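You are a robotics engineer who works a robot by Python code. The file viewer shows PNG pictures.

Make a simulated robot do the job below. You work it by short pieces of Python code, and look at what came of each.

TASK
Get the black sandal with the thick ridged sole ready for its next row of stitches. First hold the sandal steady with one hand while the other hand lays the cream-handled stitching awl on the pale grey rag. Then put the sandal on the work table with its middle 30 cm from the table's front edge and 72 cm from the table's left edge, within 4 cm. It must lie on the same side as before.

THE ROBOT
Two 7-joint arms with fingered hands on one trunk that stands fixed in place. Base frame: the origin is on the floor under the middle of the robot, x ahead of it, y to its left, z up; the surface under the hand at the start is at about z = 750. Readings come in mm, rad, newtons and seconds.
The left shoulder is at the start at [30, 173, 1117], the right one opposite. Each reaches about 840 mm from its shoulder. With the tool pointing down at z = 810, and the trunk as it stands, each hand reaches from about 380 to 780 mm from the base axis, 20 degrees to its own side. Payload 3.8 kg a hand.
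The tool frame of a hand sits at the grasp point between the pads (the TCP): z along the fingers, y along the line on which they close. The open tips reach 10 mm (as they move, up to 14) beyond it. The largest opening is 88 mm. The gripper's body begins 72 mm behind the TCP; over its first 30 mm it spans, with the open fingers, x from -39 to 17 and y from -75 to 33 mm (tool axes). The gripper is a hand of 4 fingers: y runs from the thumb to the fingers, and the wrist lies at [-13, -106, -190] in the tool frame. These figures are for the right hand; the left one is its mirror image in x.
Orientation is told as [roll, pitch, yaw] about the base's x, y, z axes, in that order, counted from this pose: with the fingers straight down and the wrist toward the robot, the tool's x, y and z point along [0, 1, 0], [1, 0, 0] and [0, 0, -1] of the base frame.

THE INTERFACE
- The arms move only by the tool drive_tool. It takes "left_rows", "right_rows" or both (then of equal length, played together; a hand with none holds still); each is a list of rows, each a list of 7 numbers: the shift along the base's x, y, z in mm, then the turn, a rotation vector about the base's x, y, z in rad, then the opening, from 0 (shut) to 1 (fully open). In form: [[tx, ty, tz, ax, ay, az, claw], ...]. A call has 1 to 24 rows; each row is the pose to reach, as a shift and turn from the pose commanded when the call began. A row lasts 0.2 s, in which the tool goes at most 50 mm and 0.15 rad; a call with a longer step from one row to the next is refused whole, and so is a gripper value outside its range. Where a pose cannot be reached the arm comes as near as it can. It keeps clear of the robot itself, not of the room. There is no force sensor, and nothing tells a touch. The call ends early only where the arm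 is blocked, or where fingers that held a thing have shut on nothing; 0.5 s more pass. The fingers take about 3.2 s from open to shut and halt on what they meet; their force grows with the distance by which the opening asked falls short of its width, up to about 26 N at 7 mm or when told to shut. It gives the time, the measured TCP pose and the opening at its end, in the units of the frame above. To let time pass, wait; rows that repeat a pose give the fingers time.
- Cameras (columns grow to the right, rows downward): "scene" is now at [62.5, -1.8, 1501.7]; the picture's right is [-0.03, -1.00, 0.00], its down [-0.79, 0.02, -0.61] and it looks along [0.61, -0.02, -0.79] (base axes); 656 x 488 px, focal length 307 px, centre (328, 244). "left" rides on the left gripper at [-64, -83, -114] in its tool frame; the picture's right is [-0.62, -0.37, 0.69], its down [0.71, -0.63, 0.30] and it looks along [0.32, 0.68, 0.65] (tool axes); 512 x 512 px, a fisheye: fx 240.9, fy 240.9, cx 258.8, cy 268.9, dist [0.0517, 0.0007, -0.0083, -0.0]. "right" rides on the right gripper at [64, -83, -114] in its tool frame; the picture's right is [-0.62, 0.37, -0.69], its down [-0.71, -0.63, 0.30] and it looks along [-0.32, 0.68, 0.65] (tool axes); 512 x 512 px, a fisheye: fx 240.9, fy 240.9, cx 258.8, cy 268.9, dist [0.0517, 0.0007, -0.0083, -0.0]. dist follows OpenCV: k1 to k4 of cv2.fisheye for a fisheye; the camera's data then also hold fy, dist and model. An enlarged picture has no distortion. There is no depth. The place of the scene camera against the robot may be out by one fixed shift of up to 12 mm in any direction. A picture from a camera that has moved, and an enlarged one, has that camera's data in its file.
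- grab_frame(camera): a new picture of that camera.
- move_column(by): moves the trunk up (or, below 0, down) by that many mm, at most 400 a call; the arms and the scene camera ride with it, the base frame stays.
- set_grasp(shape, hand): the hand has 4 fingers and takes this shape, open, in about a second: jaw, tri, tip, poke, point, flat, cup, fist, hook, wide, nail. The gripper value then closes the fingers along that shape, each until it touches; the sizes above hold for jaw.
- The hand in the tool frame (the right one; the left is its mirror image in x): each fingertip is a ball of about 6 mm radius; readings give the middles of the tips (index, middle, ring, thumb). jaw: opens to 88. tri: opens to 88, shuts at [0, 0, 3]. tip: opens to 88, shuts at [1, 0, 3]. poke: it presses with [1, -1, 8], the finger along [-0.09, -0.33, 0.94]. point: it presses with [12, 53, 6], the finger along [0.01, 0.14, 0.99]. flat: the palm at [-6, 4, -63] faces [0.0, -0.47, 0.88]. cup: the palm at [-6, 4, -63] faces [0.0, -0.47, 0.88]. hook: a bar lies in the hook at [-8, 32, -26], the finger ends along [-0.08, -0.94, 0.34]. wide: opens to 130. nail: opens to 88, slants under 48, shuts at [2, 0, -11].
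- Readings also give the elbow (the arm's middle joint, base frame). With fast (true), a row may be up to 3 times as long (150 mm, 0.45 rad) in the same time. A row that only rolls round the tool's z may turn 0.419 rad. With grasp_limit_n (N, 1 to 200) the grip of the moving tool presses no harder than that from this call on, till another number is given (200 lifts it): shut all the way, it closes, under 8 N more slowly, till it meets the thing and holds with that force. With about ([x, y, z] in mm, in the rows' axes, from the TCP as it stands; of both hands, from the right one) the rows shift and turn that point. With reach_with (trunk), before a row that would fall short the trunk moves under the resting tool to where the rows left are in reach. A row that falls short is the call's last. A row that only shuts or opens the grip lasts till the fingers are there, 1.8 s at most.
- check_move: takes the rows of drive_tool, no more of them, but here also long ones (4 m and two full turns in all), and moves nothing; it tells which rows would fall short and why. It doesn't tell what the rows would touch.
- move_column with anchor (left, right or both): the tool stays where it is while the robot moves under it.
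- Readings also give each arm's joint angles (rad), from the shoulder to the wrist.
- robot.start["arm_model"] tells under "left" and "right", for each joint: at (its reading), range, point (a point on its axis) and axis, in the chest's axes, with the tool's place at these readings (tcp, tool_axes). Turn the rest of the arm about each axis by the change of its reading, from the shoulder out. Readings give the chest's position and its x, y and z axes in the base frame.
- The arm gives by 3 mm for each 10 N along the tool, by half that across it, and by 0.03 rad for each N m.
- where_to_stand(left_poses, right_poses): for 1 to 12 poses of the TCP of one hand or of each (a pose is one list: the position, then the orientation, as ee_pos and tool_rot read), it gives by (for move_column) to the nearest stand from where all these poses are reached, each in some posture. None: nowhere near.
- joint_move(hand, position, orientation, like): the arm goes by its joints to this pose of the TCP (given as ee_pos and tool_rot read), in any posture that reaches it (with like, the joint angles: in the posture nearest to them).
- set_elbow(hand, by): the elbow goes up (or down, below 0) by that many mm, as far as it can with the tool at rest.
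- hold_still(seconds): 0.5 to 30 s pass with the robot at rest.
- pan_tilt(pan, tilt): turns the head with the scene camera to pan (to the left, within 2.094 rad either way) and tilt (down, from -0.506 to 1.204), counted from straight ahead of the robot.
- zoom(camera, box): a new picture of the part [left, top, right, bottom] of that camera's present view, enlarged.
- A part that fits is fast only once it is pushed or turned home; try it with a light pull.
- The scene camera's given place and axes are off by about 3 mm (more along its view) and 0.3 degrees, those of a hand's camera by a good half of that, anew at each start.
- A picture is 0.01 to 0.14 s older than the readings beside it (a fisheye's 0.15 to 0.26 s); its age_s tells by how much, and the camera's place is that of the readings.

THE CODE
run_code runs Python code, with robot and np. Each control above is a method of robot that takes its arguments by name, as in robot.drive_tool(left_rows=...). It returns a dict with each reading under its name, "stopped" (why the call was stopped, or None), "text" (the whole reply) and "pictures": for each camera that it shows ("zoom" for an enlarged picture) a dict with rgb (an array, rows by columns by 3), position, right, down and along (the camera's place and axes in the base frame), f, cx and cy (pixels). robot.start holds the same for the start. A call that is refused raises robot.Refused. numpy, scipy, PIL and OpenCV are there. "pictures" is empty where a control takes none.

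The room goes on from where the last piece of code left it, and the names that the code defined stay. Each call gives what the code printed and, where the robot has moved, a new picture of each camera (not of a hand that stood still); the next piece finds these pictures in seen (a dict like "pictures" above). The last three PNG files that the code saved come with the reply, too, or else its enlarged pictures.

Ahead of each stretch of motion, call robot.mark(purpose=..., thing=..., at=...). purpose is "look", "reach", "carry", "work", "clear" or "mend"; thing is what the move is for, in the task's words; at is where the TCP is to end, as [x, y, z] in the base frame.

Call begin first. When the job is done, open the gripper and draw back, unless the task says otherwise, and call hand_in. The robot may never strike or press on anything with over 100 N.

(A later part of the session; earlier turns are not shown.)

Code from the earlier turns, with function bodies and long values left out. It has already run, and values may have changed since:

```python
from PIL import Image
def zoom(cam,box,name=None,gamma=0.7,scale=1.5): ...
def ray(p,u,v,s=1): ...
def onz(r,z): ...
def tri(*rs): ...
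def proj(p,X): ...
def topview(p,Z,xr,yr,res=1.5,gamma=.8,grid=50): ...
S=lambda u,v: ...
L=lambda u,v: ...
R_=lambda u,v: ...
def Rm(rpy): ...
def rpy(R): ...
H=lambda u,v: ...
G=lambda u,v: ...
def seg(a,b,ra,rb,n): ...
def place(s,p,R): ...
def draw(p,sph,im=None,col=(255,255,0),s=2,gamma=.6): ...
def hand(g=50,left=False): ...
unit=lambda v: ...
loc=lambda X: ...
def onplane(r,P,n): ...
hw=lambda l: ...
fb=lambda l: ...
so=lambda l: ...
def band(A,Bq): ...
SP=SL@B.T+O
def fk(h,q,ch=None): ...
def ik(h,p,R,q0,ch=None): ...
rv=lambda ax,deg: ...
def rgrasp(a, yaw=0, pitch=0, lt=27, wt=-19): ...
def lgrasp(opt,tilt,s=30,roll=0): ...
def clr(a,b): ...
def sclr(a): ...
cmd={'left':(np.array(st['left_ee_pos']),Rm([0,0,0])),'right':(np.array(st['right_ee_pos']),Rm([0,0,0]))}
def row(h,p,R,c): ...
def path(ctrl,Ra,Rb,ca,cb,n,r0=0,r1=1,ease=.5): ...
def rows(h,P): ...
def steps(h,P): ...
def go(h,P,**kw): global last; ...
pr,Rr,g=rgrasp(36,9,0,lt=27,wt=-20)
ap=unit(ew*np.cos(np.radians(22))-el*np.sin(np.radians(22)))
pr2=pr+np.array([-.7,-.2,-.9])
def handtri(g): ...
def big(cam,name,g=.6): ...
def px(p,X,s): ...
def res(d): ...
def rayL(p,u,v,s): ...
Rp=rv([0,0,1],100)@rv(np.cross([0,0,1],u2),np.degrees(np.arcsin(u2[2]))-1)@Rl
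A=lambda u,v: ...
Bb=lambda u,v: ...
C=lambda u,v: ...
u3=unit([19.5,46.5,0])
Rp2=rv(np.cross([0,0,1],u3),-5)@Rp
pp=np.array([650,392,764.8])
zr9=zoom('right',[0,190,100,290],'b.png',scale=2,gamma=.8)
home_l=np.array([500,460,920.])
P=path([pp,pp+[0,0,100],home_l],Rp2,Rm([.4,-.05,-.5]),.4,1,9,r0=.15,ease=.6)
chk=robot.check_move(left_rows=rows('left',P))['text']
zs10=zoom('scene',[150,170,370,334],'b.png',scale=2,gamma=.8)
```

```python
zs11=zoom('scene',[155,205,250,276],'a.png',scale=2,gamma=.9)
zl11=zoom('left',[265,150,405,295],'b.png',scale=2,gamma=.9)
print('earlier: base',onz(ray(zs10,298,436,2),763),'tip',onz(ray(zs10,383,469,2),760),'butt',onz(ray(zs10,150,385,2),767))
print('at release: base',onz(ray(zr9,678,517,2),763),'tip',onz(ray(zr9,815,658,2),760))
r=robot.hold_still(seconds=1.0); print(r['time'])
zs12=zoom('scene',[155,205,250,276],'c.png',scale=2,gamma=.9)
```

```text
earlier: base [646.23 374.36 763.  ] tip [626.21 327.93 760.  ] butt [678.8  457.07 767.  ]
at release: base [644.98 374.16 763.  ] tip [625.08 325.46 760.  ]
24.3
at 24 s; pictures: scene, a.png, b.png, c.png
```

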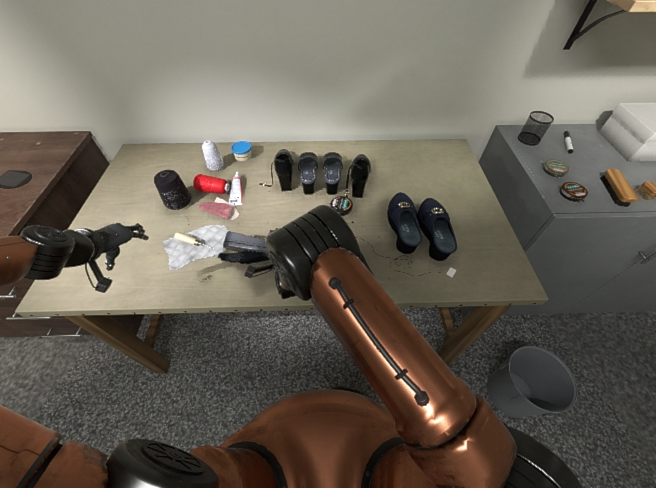

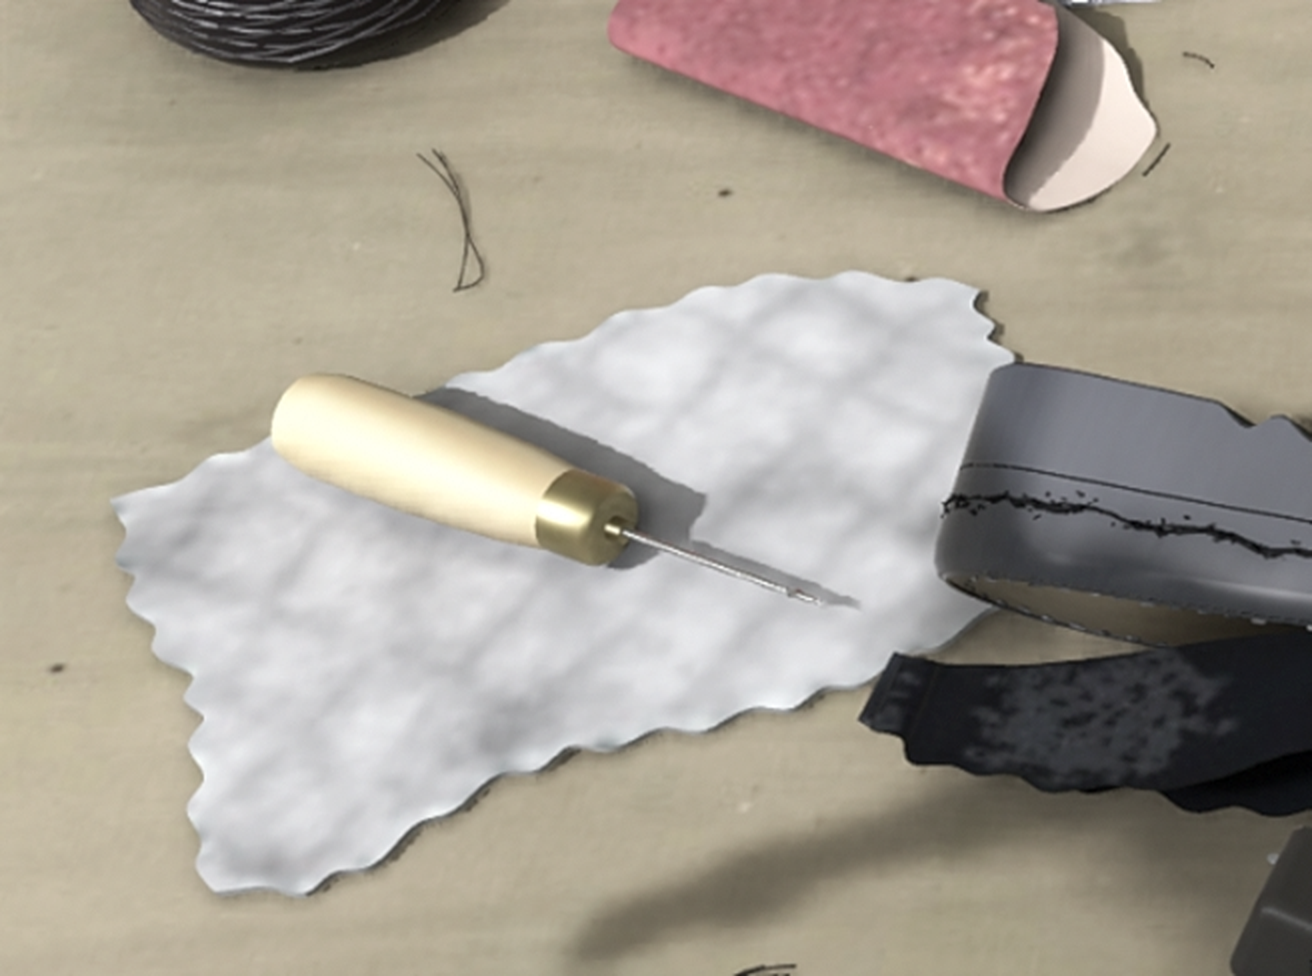

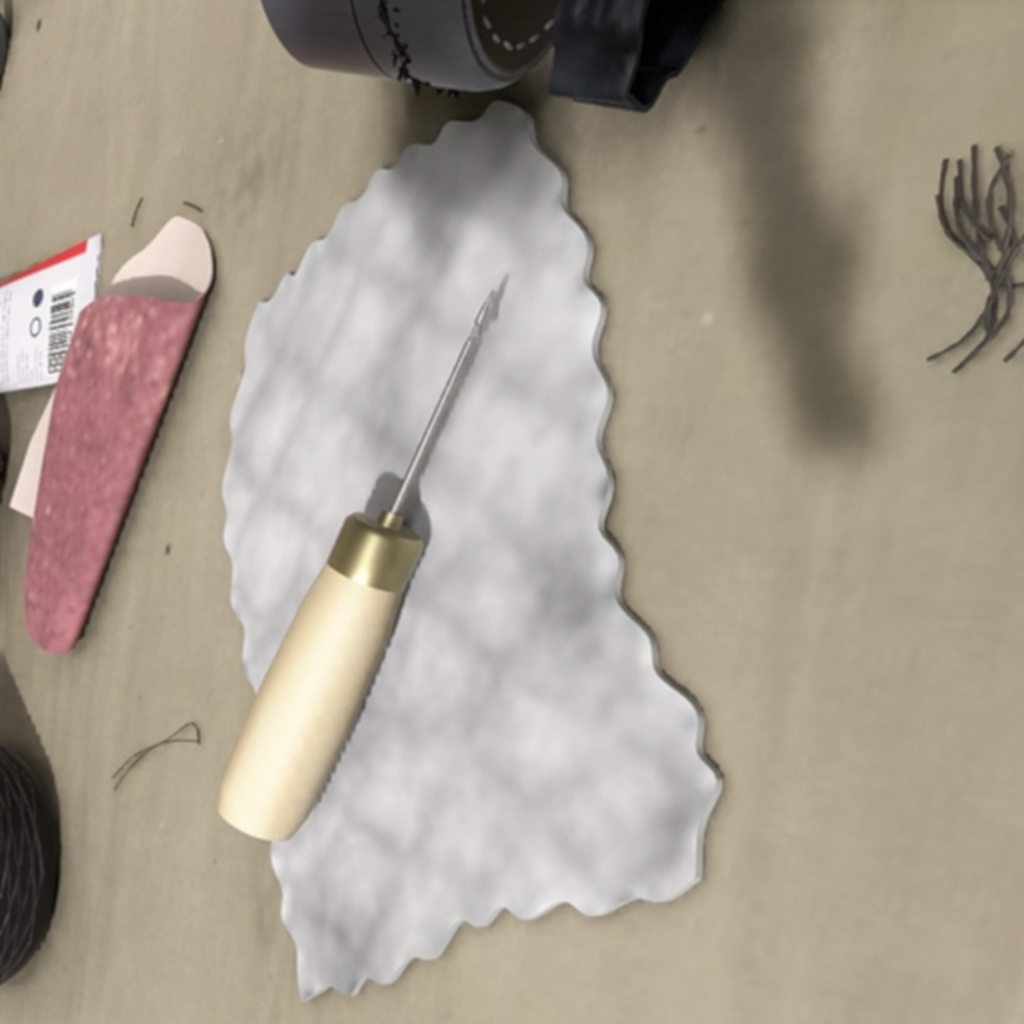

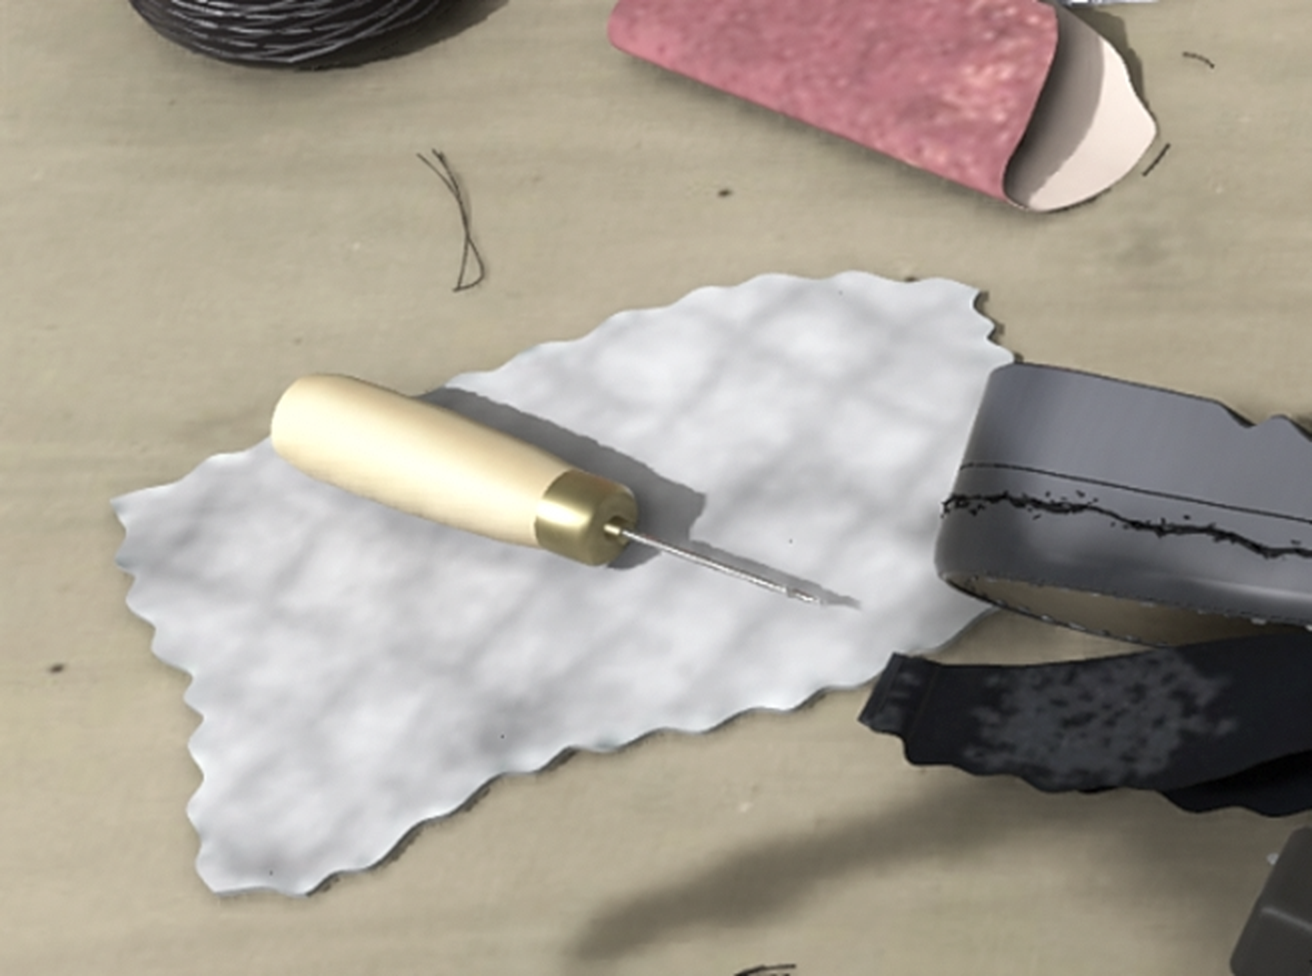

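```python
goal=pr2+np.array([152,-68,0.])
robot.mark(purpose='carry',thing='black sandal with the thick ridged sole',at=[float(x) for x in goal])
up=pr2+[6,-4,26]
go('right',path([pr2,pr2+[0,0,15],up],Rr,Rr,0,0,4))
fr1=big('right','a.png')
zl13=zoom('left',[250,0,430,180],'b.png',scale=2,gamma=.7)
```

```text
time: 25.3
left_ee_pos: [499.4, 456.4, 920.5]
left_tool_rot: [0.399, -0.051, -0.501]
left_gripper_width: 85.0
left_shape: tri
left_fingertips: [[-7.0, 48.9, 1.8], [6.7, 50.0, 3.1], [21.6, -6.2, -47.1], [-0.2, -50.2, 1.7]]
left_joint angles: [1.14, 0.623, 0.613, 1.794, 0.077, 0.042, -1.611]
left_elbow: [138.6, 432.7, 1285.0]
right_ee_pos: [590.5, 143.0, 847.1]
right_tool_rot: [0.528, -0.414, -0.143]
right_gripper_width: 26.1
right_shape: jaw
right_fingertips: [[3.5, 21.2, 3.4], [-9.0, 19.9, 3.0], [-23.1, 18.9, 0.5], [0.0, -22.3, 1.9]]
right_joint angles: [-0.696, 1.381, -0.379, 1.607, 0.298, -0.796, 0.494]
right_elbow: [287.7, 0.8, 1212.0]
right joints allow a turn about the tool's z of: [5.585, -3.665]
trunk travel left (down, up): [-124.0, 466.0]
chest position: [1.3, -1.2, 1117.5]
chest axes: [[1.0, 0.0, -0.0005], [0.0, 1.0, -0.0002], [0.0005, 0.0002, 1.0]]
head pan, tilt: [-0.024, 0.913]
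aim [588.28 141.31 846.88] [ 0.53 -0.42 -0.15]
at 25 s; pictures: scene, right, a.png, b.png
```

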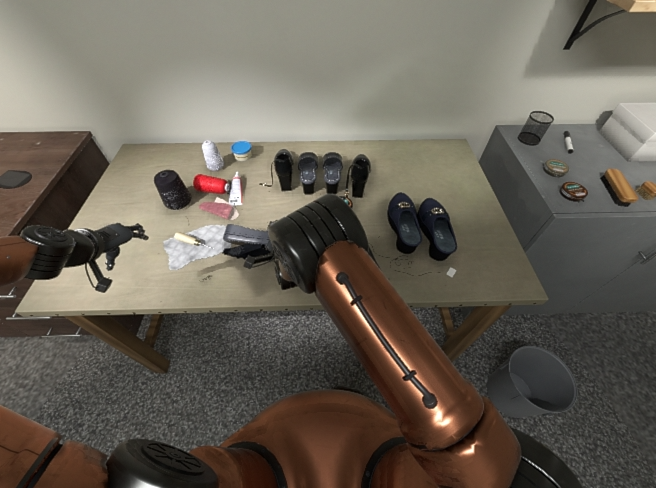

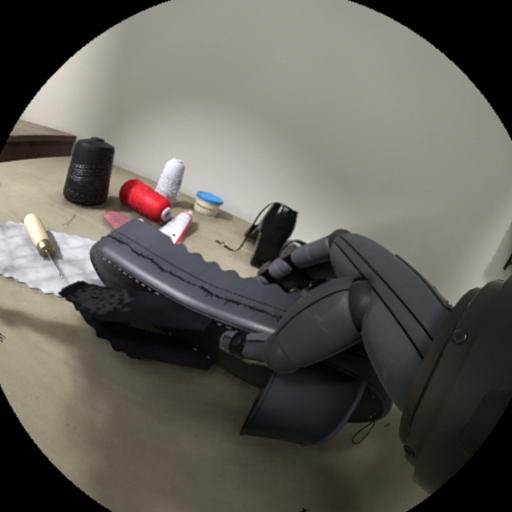

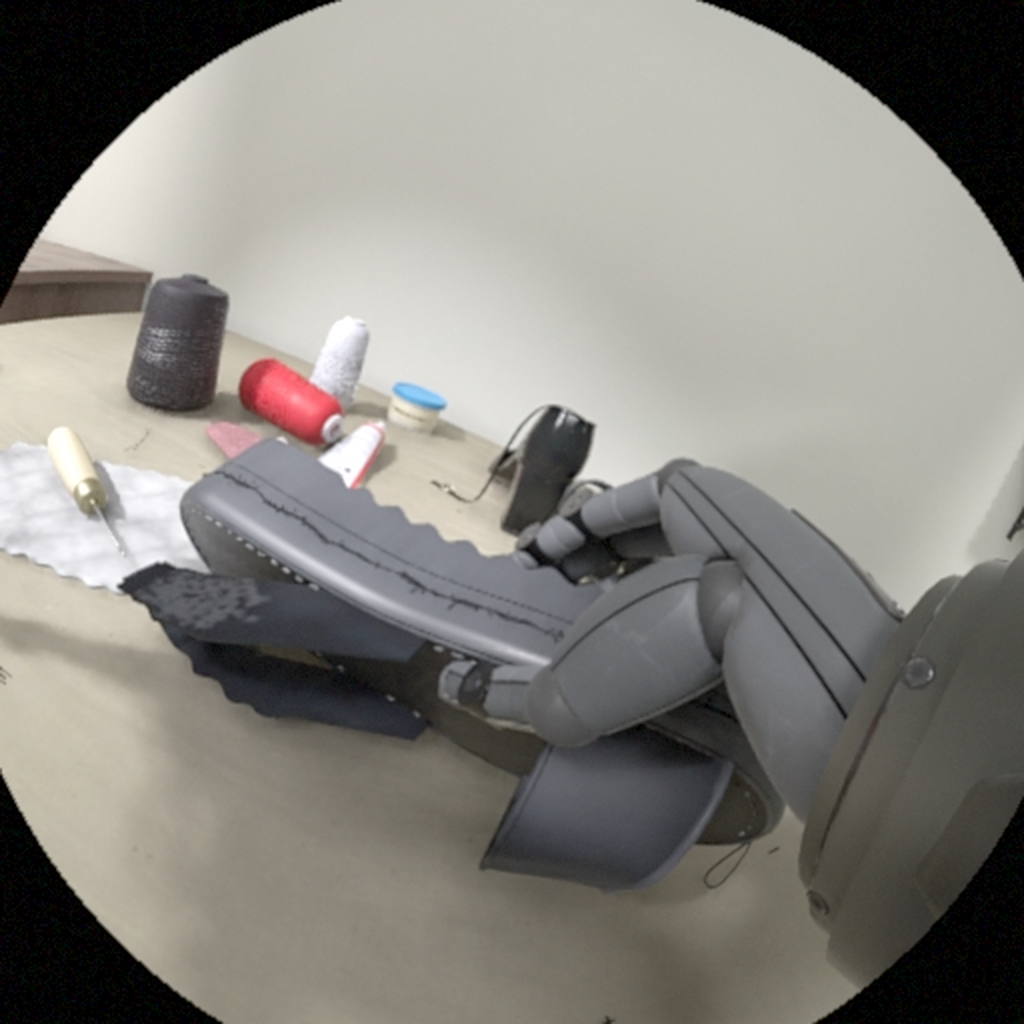

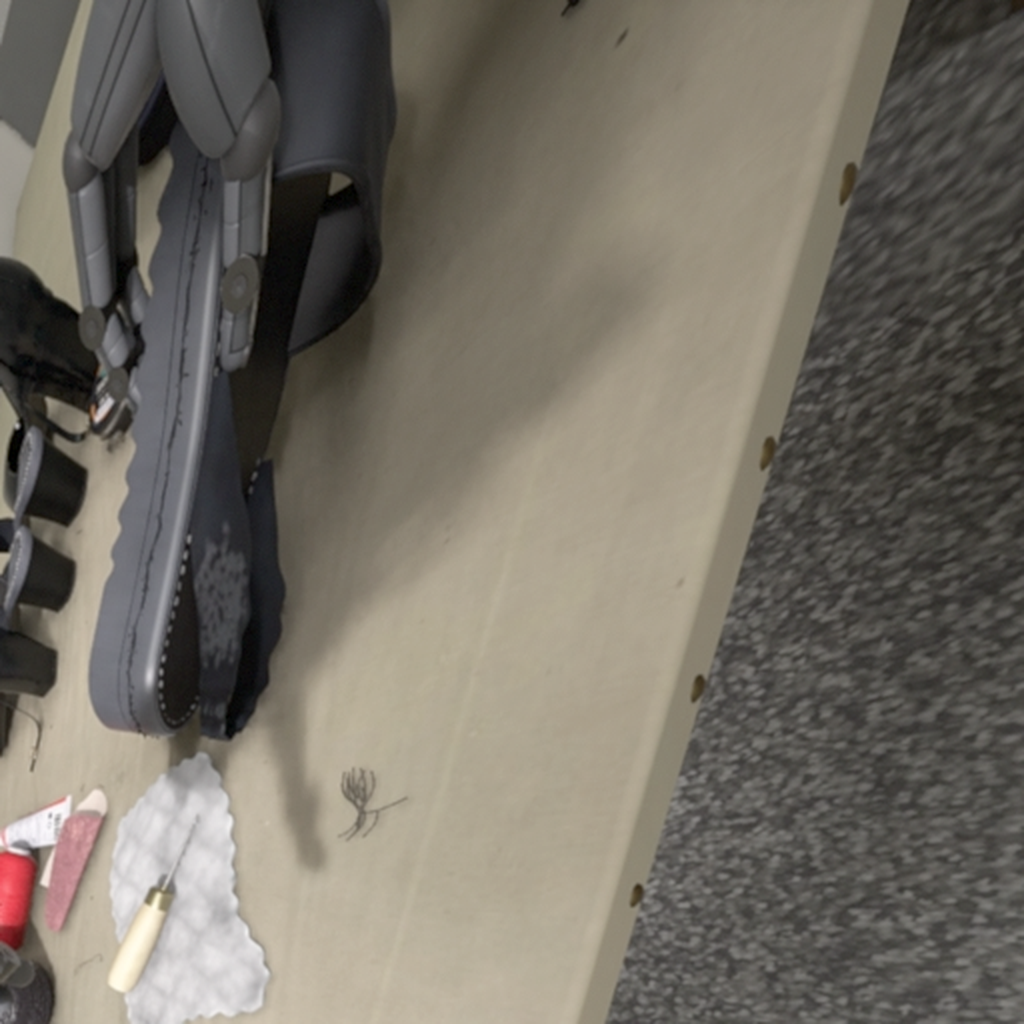

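```python
P=path([up,up+[40,-22,28],goal+[-15,0,70],goal],Rr,Rr,0,0,13,ease=.8)
print(steps('right',P),np.array([p-goal for p,_,_ in P]))
chk=robot.check_move(right_rows=rows('right',P))['text']; print(chk)
robot.mark(purpose='carry',thing='black sandal with the thick ridged sole',at=[float(x) for x in goal])
if chk.startswith('every'): go('right',P)
fr2=big('right','a.png')
zl14=zoom('left',[235,0,375,140],'b.png',scale=2,gamma=.7)
zs14=zoom('scene',[235,170,365,267],'c.png',scale=2,gamma=.7)
```

```text
(np.float64(20.167936420299775), 0.0) [[-141.89   61.76   28.73]
 [-134.06   57.62   33.21]
 [-122.86   51.89   38.44]
 [-108.8    44.9    43.48]
 [ -92.49   37.05   47.49]
 [ -74.68   28.76   49.67]
 [ -56.29   20.5    49.18]
 [ -38.52   12.89   45.17]
 [ -23.03    6.72   37.18]
 [ -11.58    2.67   26.11]
 [  -4.71    0.71   14.56]
 [  -1.31    0.08    5.26]
 [   0.      0.      0.  ]]
every row is in reach
right fingertips at the last pose, as now bent (base frame): [[754.0, 80.0, 829.0], [754.0, 69.0, 823.0], [753.0, 55.0, 818.0], [715.0, 82.0, 811.0]]
time: 28.3
left_ee_pos: [499.4, 456.4, 920.5]
left_tool_rot: [0.399, -0.051, -0.501]
left_gripper_width: 85.0
left_shape: tri
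left_fingertips: [[-7.0, 48.9, 1.8], [6.7, 50.0, 3.1], [21.6, -6.2, -47.1], [-0.2, -50.2, 1.7]]
left_joint angles: [1.14, 0.623, 0.613, 1.794, 0.077, 0.042, -1.611]
left_elbow: [138.6, 432.7, 1285.0]
right_ee_pos: [734.1, 75.8, 822.2]
right_tool_rot: [0.53, -0.415, -0.145]
right_gripper_width: 26.0
right_shape: jaw
right_fingertips: [[3.5, 21.2, 3.4], [-9.0, 19.9, 3.0], [-23.1, 18.9, 0.5], [0.0, -22.3, 1.9]]
right_joint angles: [-0.326, 1.583, -0.346, 0.911, -0.009, -0.414, 0.546]
right_elbow: [337.5, -74.3, 1111.5]
right joints allow a turn about the tool's z of: [0.349, -0.873]
trunk travel left (down, up): [-124.0, 466.0]
chest position: [1.3, -1.2, 1117.5]
chest axes: [[1.0, 0.0, -0.0004], [0.0, 1.0, -0.0002], [0.0004, 0.0002, 1.0]]
head pan, tilt: [-0.024, 0.913]
aim [734.28  77.31 820.88] [ 0.53 -0.42 -0.15]
at 28 s; pictures: scene, right, a.png, b.png, c.png
```

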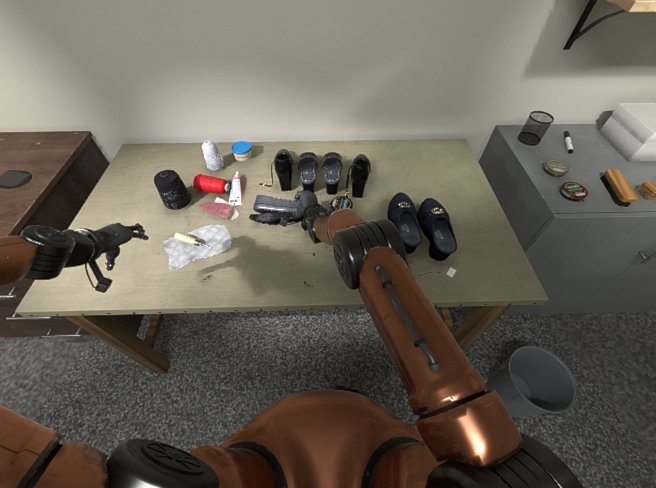

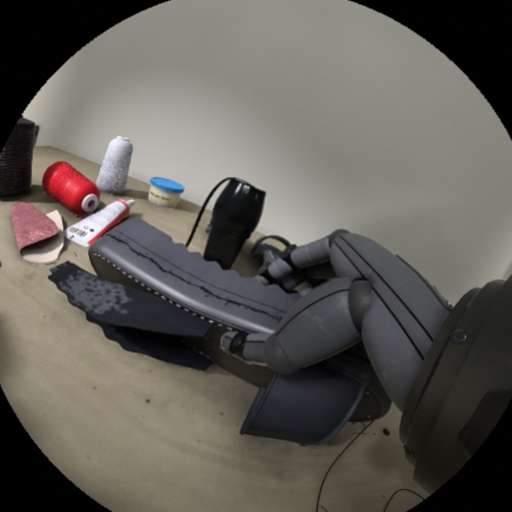

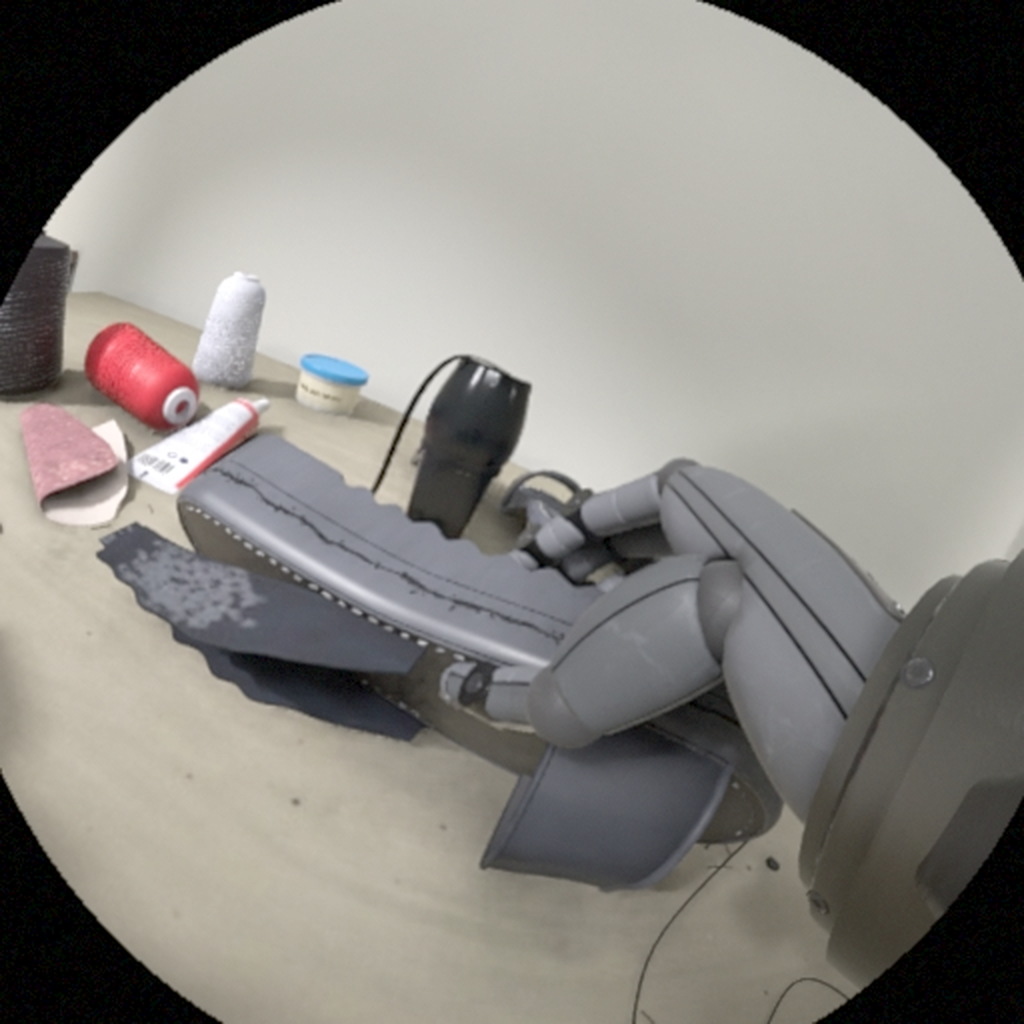

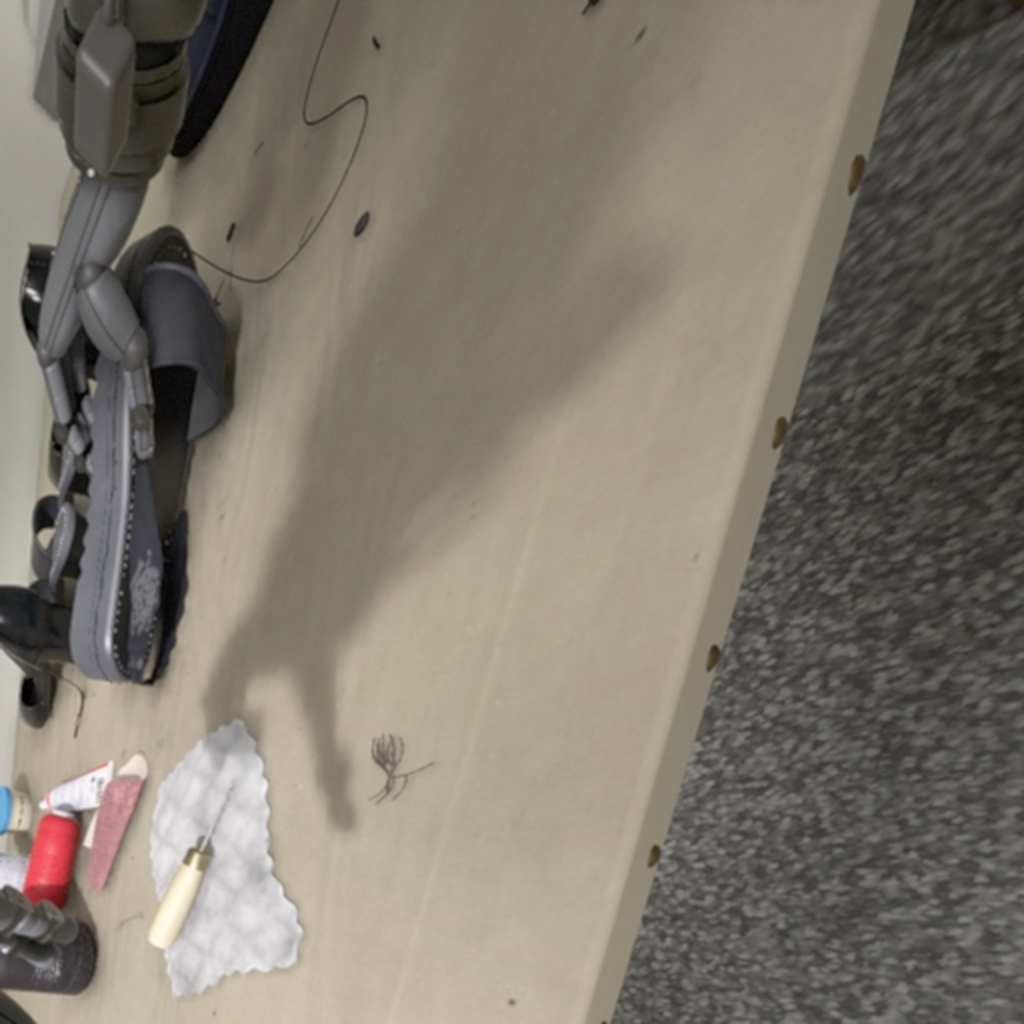

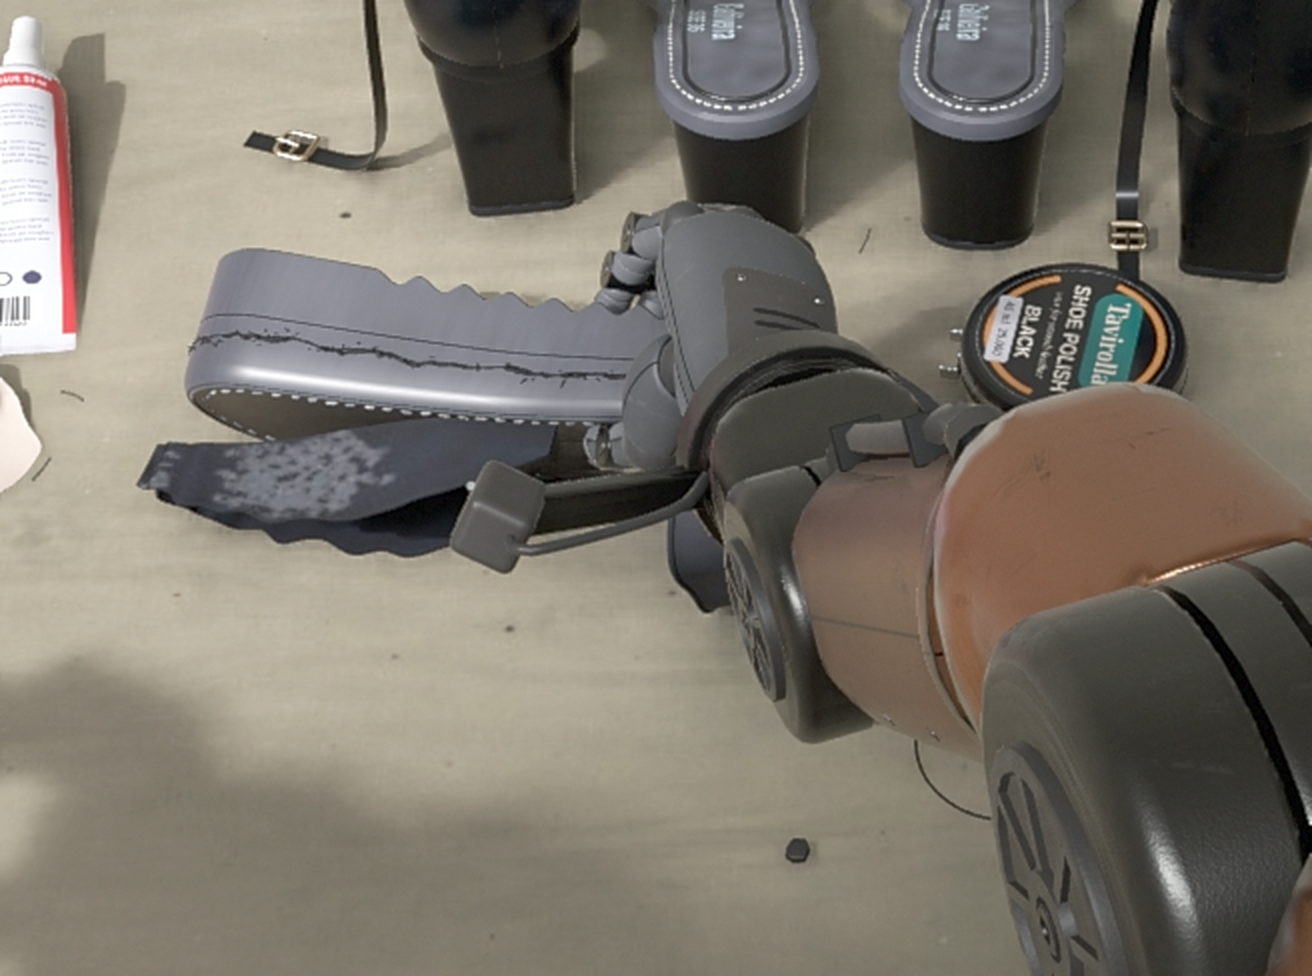

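```python
g2=goal+[0,0,-1.8]
home_r=np.array([560,-130,960.])
robot.mark(purpose='clear',thing='black sandal with the thick ridged sole',at=[float(x) for x in home_r])
go('right',[(g2,Rr,0),(g2,Rr,.62)])
fr3=big('right','a.png')
zl15=zoom('left',[255,10,335,110],'b.png',scale=2,gamma=.7)
```

```text
time: 29.7
left_ee_pos: [499.3, 456.4, 920.5]
left_tool_rot: [0.399, -0.051, -0.501]
left_gripper_width: 85.0
left_shape: tri
left_fingertips: [[-7.0, 48.9, 1.8], [6.7, 50.0, 3.1], [21.6, -6.2, -47.1], [-0.2, -50.2, 1.7]]
left_joint angles: [1.14, 0.623, 0.613, 1.794, 0.077, 0.042, -1.611]
left_elbow: [138.6, 432.7, 1285.0]
right_ee_pos: [733.4, 77.4, 818.5]
right_tool_rot: [0.53, -0.415, -0.145]
right_gripper_width: 54.4
right_shape: jaw
right_fingertips: [[5.2, 33.3, 2.3], [-8.9, 33.8, 3.0], [-23.0, 33.9, -0.5], [0.3, -34.7, 2.4]]
right_joint angles: [-0.326, 1.59, -0.347, 0.901, -0.005, -0.412, 0.545]
right_elbow: [340.8, -71.4, 1115.4]
right joints allow a turn about the tool's z of: [0.349, -0.873]
trunk travel left (down, up): [-124.0, 466.0]
chest position: [1.2, -1.2, 1117.5]
chest axes: [[1.0, 0.0, -0.0003], [0.0, 1.0, -0.0002], [0.0003, 0.0002, 1.0]]
head pan, tilt: [-0.024, 0.913]
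aim [734.28  77.31 819.08] [ 0.53 -0.42 -0.15]
at 30 s; pictures: scene, right, a.png, b.png
```

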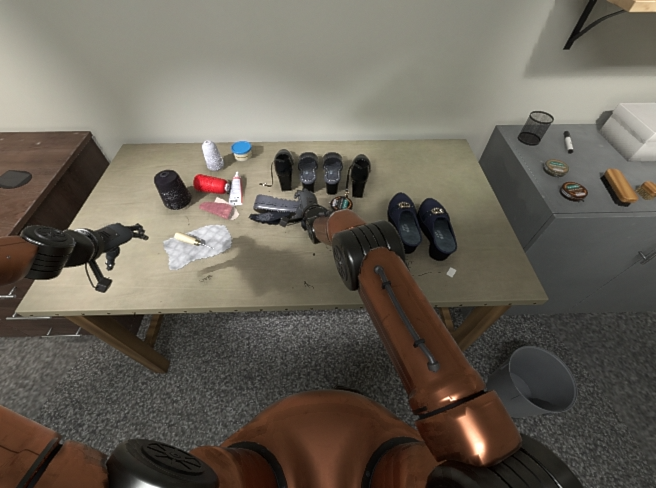

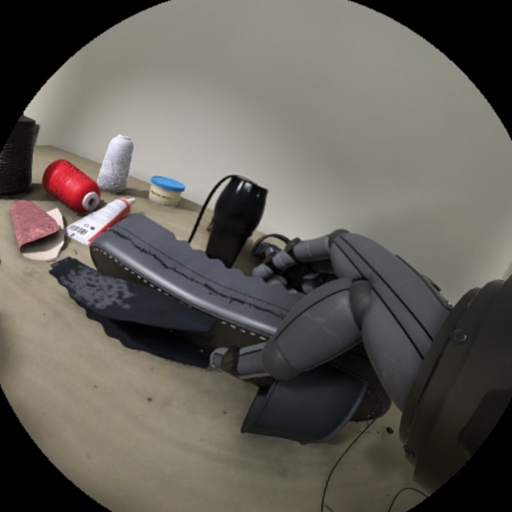

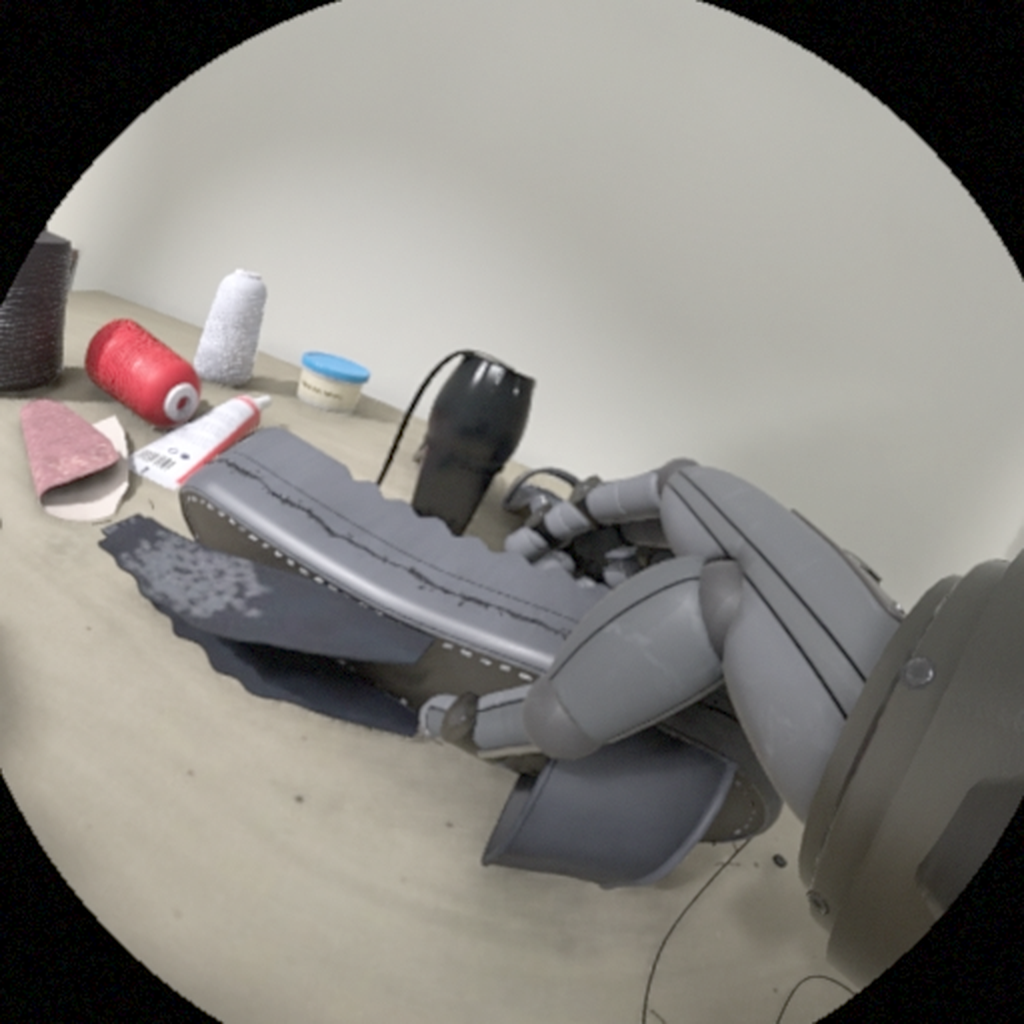

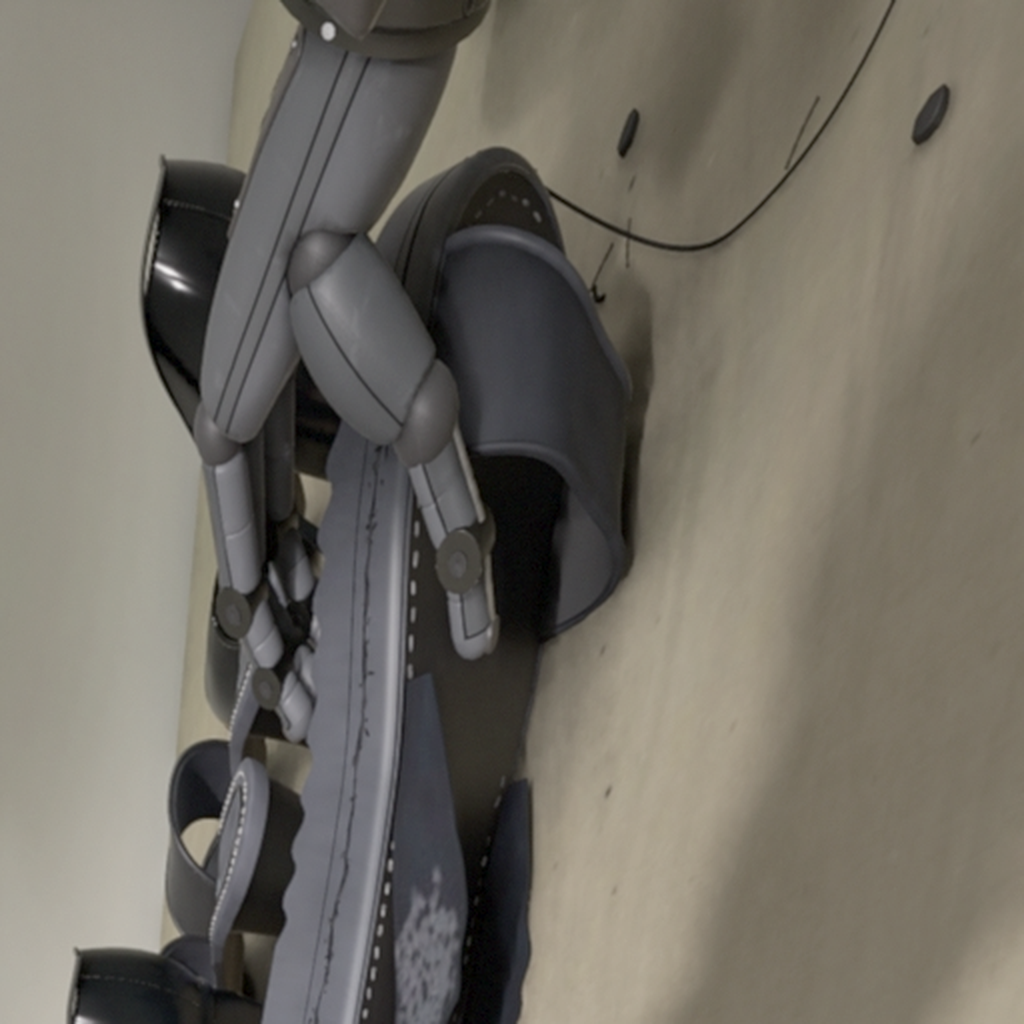

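```python
a1=g2+ap*45
P=[(g2+ap*d,Rr,.62) for d in (8,24,45)]+path([a1,a1+ap*90,home_r],Rr,Rr,.62,1,8,ease=.3)
print(steps('right',P),[round(sclr(place(hand(6+44*c),p-[152,-68,0],R)).min()) for p,R,c in P])
chk=robot.check_move(right_rows=rows('right',P))['text']; print(chk)
robot.mark(purpose='clear',thing='black sandal with the thick ridged sole',at=[float(x) for x in home_r])
if chk.startswith('every'): go('right',P)
zs16=zoom('scene',[235,170,365,267])
sp2=np.c_[SP[::2]+[152,-68,0],np.full(len(SP[::2]),.1)]
im=draw(zs16,sp2,s=2); im=draw(zs16,np.array([[737,95,800,4.]]),im,(255,0,0),s=2); Image.fromarray(im).save('a.png')
zl16=zoom('left',[245,10,355,130]); Image.fromarray(draw(zl16,sp2,s=2)).save('b.png')
zs17=zoom('scene',[130,110,470,363],'c.png',scale=2,gamma=.9)
```

```text
(np.float64(39.915877059706524), 0.0) [7, 7, 9, 23, 42, 65, 94, 125, 154, 180, 203]
every row is in reach
right fingertips at the last pose, as now bent (base frame): [[592.0, -128.0, 974.0], [593.0, -141.0, 967.0], [593.0, -154.0, 963.0], [529.0, -124.0, 945.0]]
time: 32.4
left_ee_pos: [499.2, 456.3, 920.6]
left_tool_rot: [0.399, -0.051, -0.501]
left_gripper_width: 85.0
left_shape: tri
left_fingertips: [[-7.0, 48.9, 1.8], [6.7, 50.0, 3.1], [21.6, -6.2, -47.1], [-0.2, -50.2, 1.7]]
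left_joint angles: [1.14, 0.623, 0.613, 1.794, 0.077, 0.042, -1.611]
left_elbow: [138.6, 432.7, 1285.0]
right_ee_pos: [559.8, -130.4, 958.6]
right_tool_rot: [0.53, -0.416, -0.145]
right_gripper_width: 85.1
right_shape: jaw
right_fingertips: [[4.6, 49.6, 1.6], [-8.7, 50.3, 3.6], [-22.9, 50.2, 0.2], [0.5, -49.5, 1.9]]
right_joint angles: [-0.222, 0.73, -0.452, 2.135, -0.485, -0.895, 0.618]
right_elbow: [264.7, -214.5, 1336.2]
right joints allow a turn about the tool's z of: [4.014, -5.585]
trunk travel left (down, up): [-124.0, 466.0]
chest position: [1.1, -1.2, 1117.4]
chest axes: [[1.0, 0.0001, -0.0003], [-0.0001, 1.0, -0.0001], [0.0003, 0.0001, 1.0]]
head pan, tilt: [-0.024, 0.913]
aim [ 560. -130.  960.] [ 0.53 -0.42 -0.15]
at 32 s; pictures: scene, right, a.png, b.png, c.png
```

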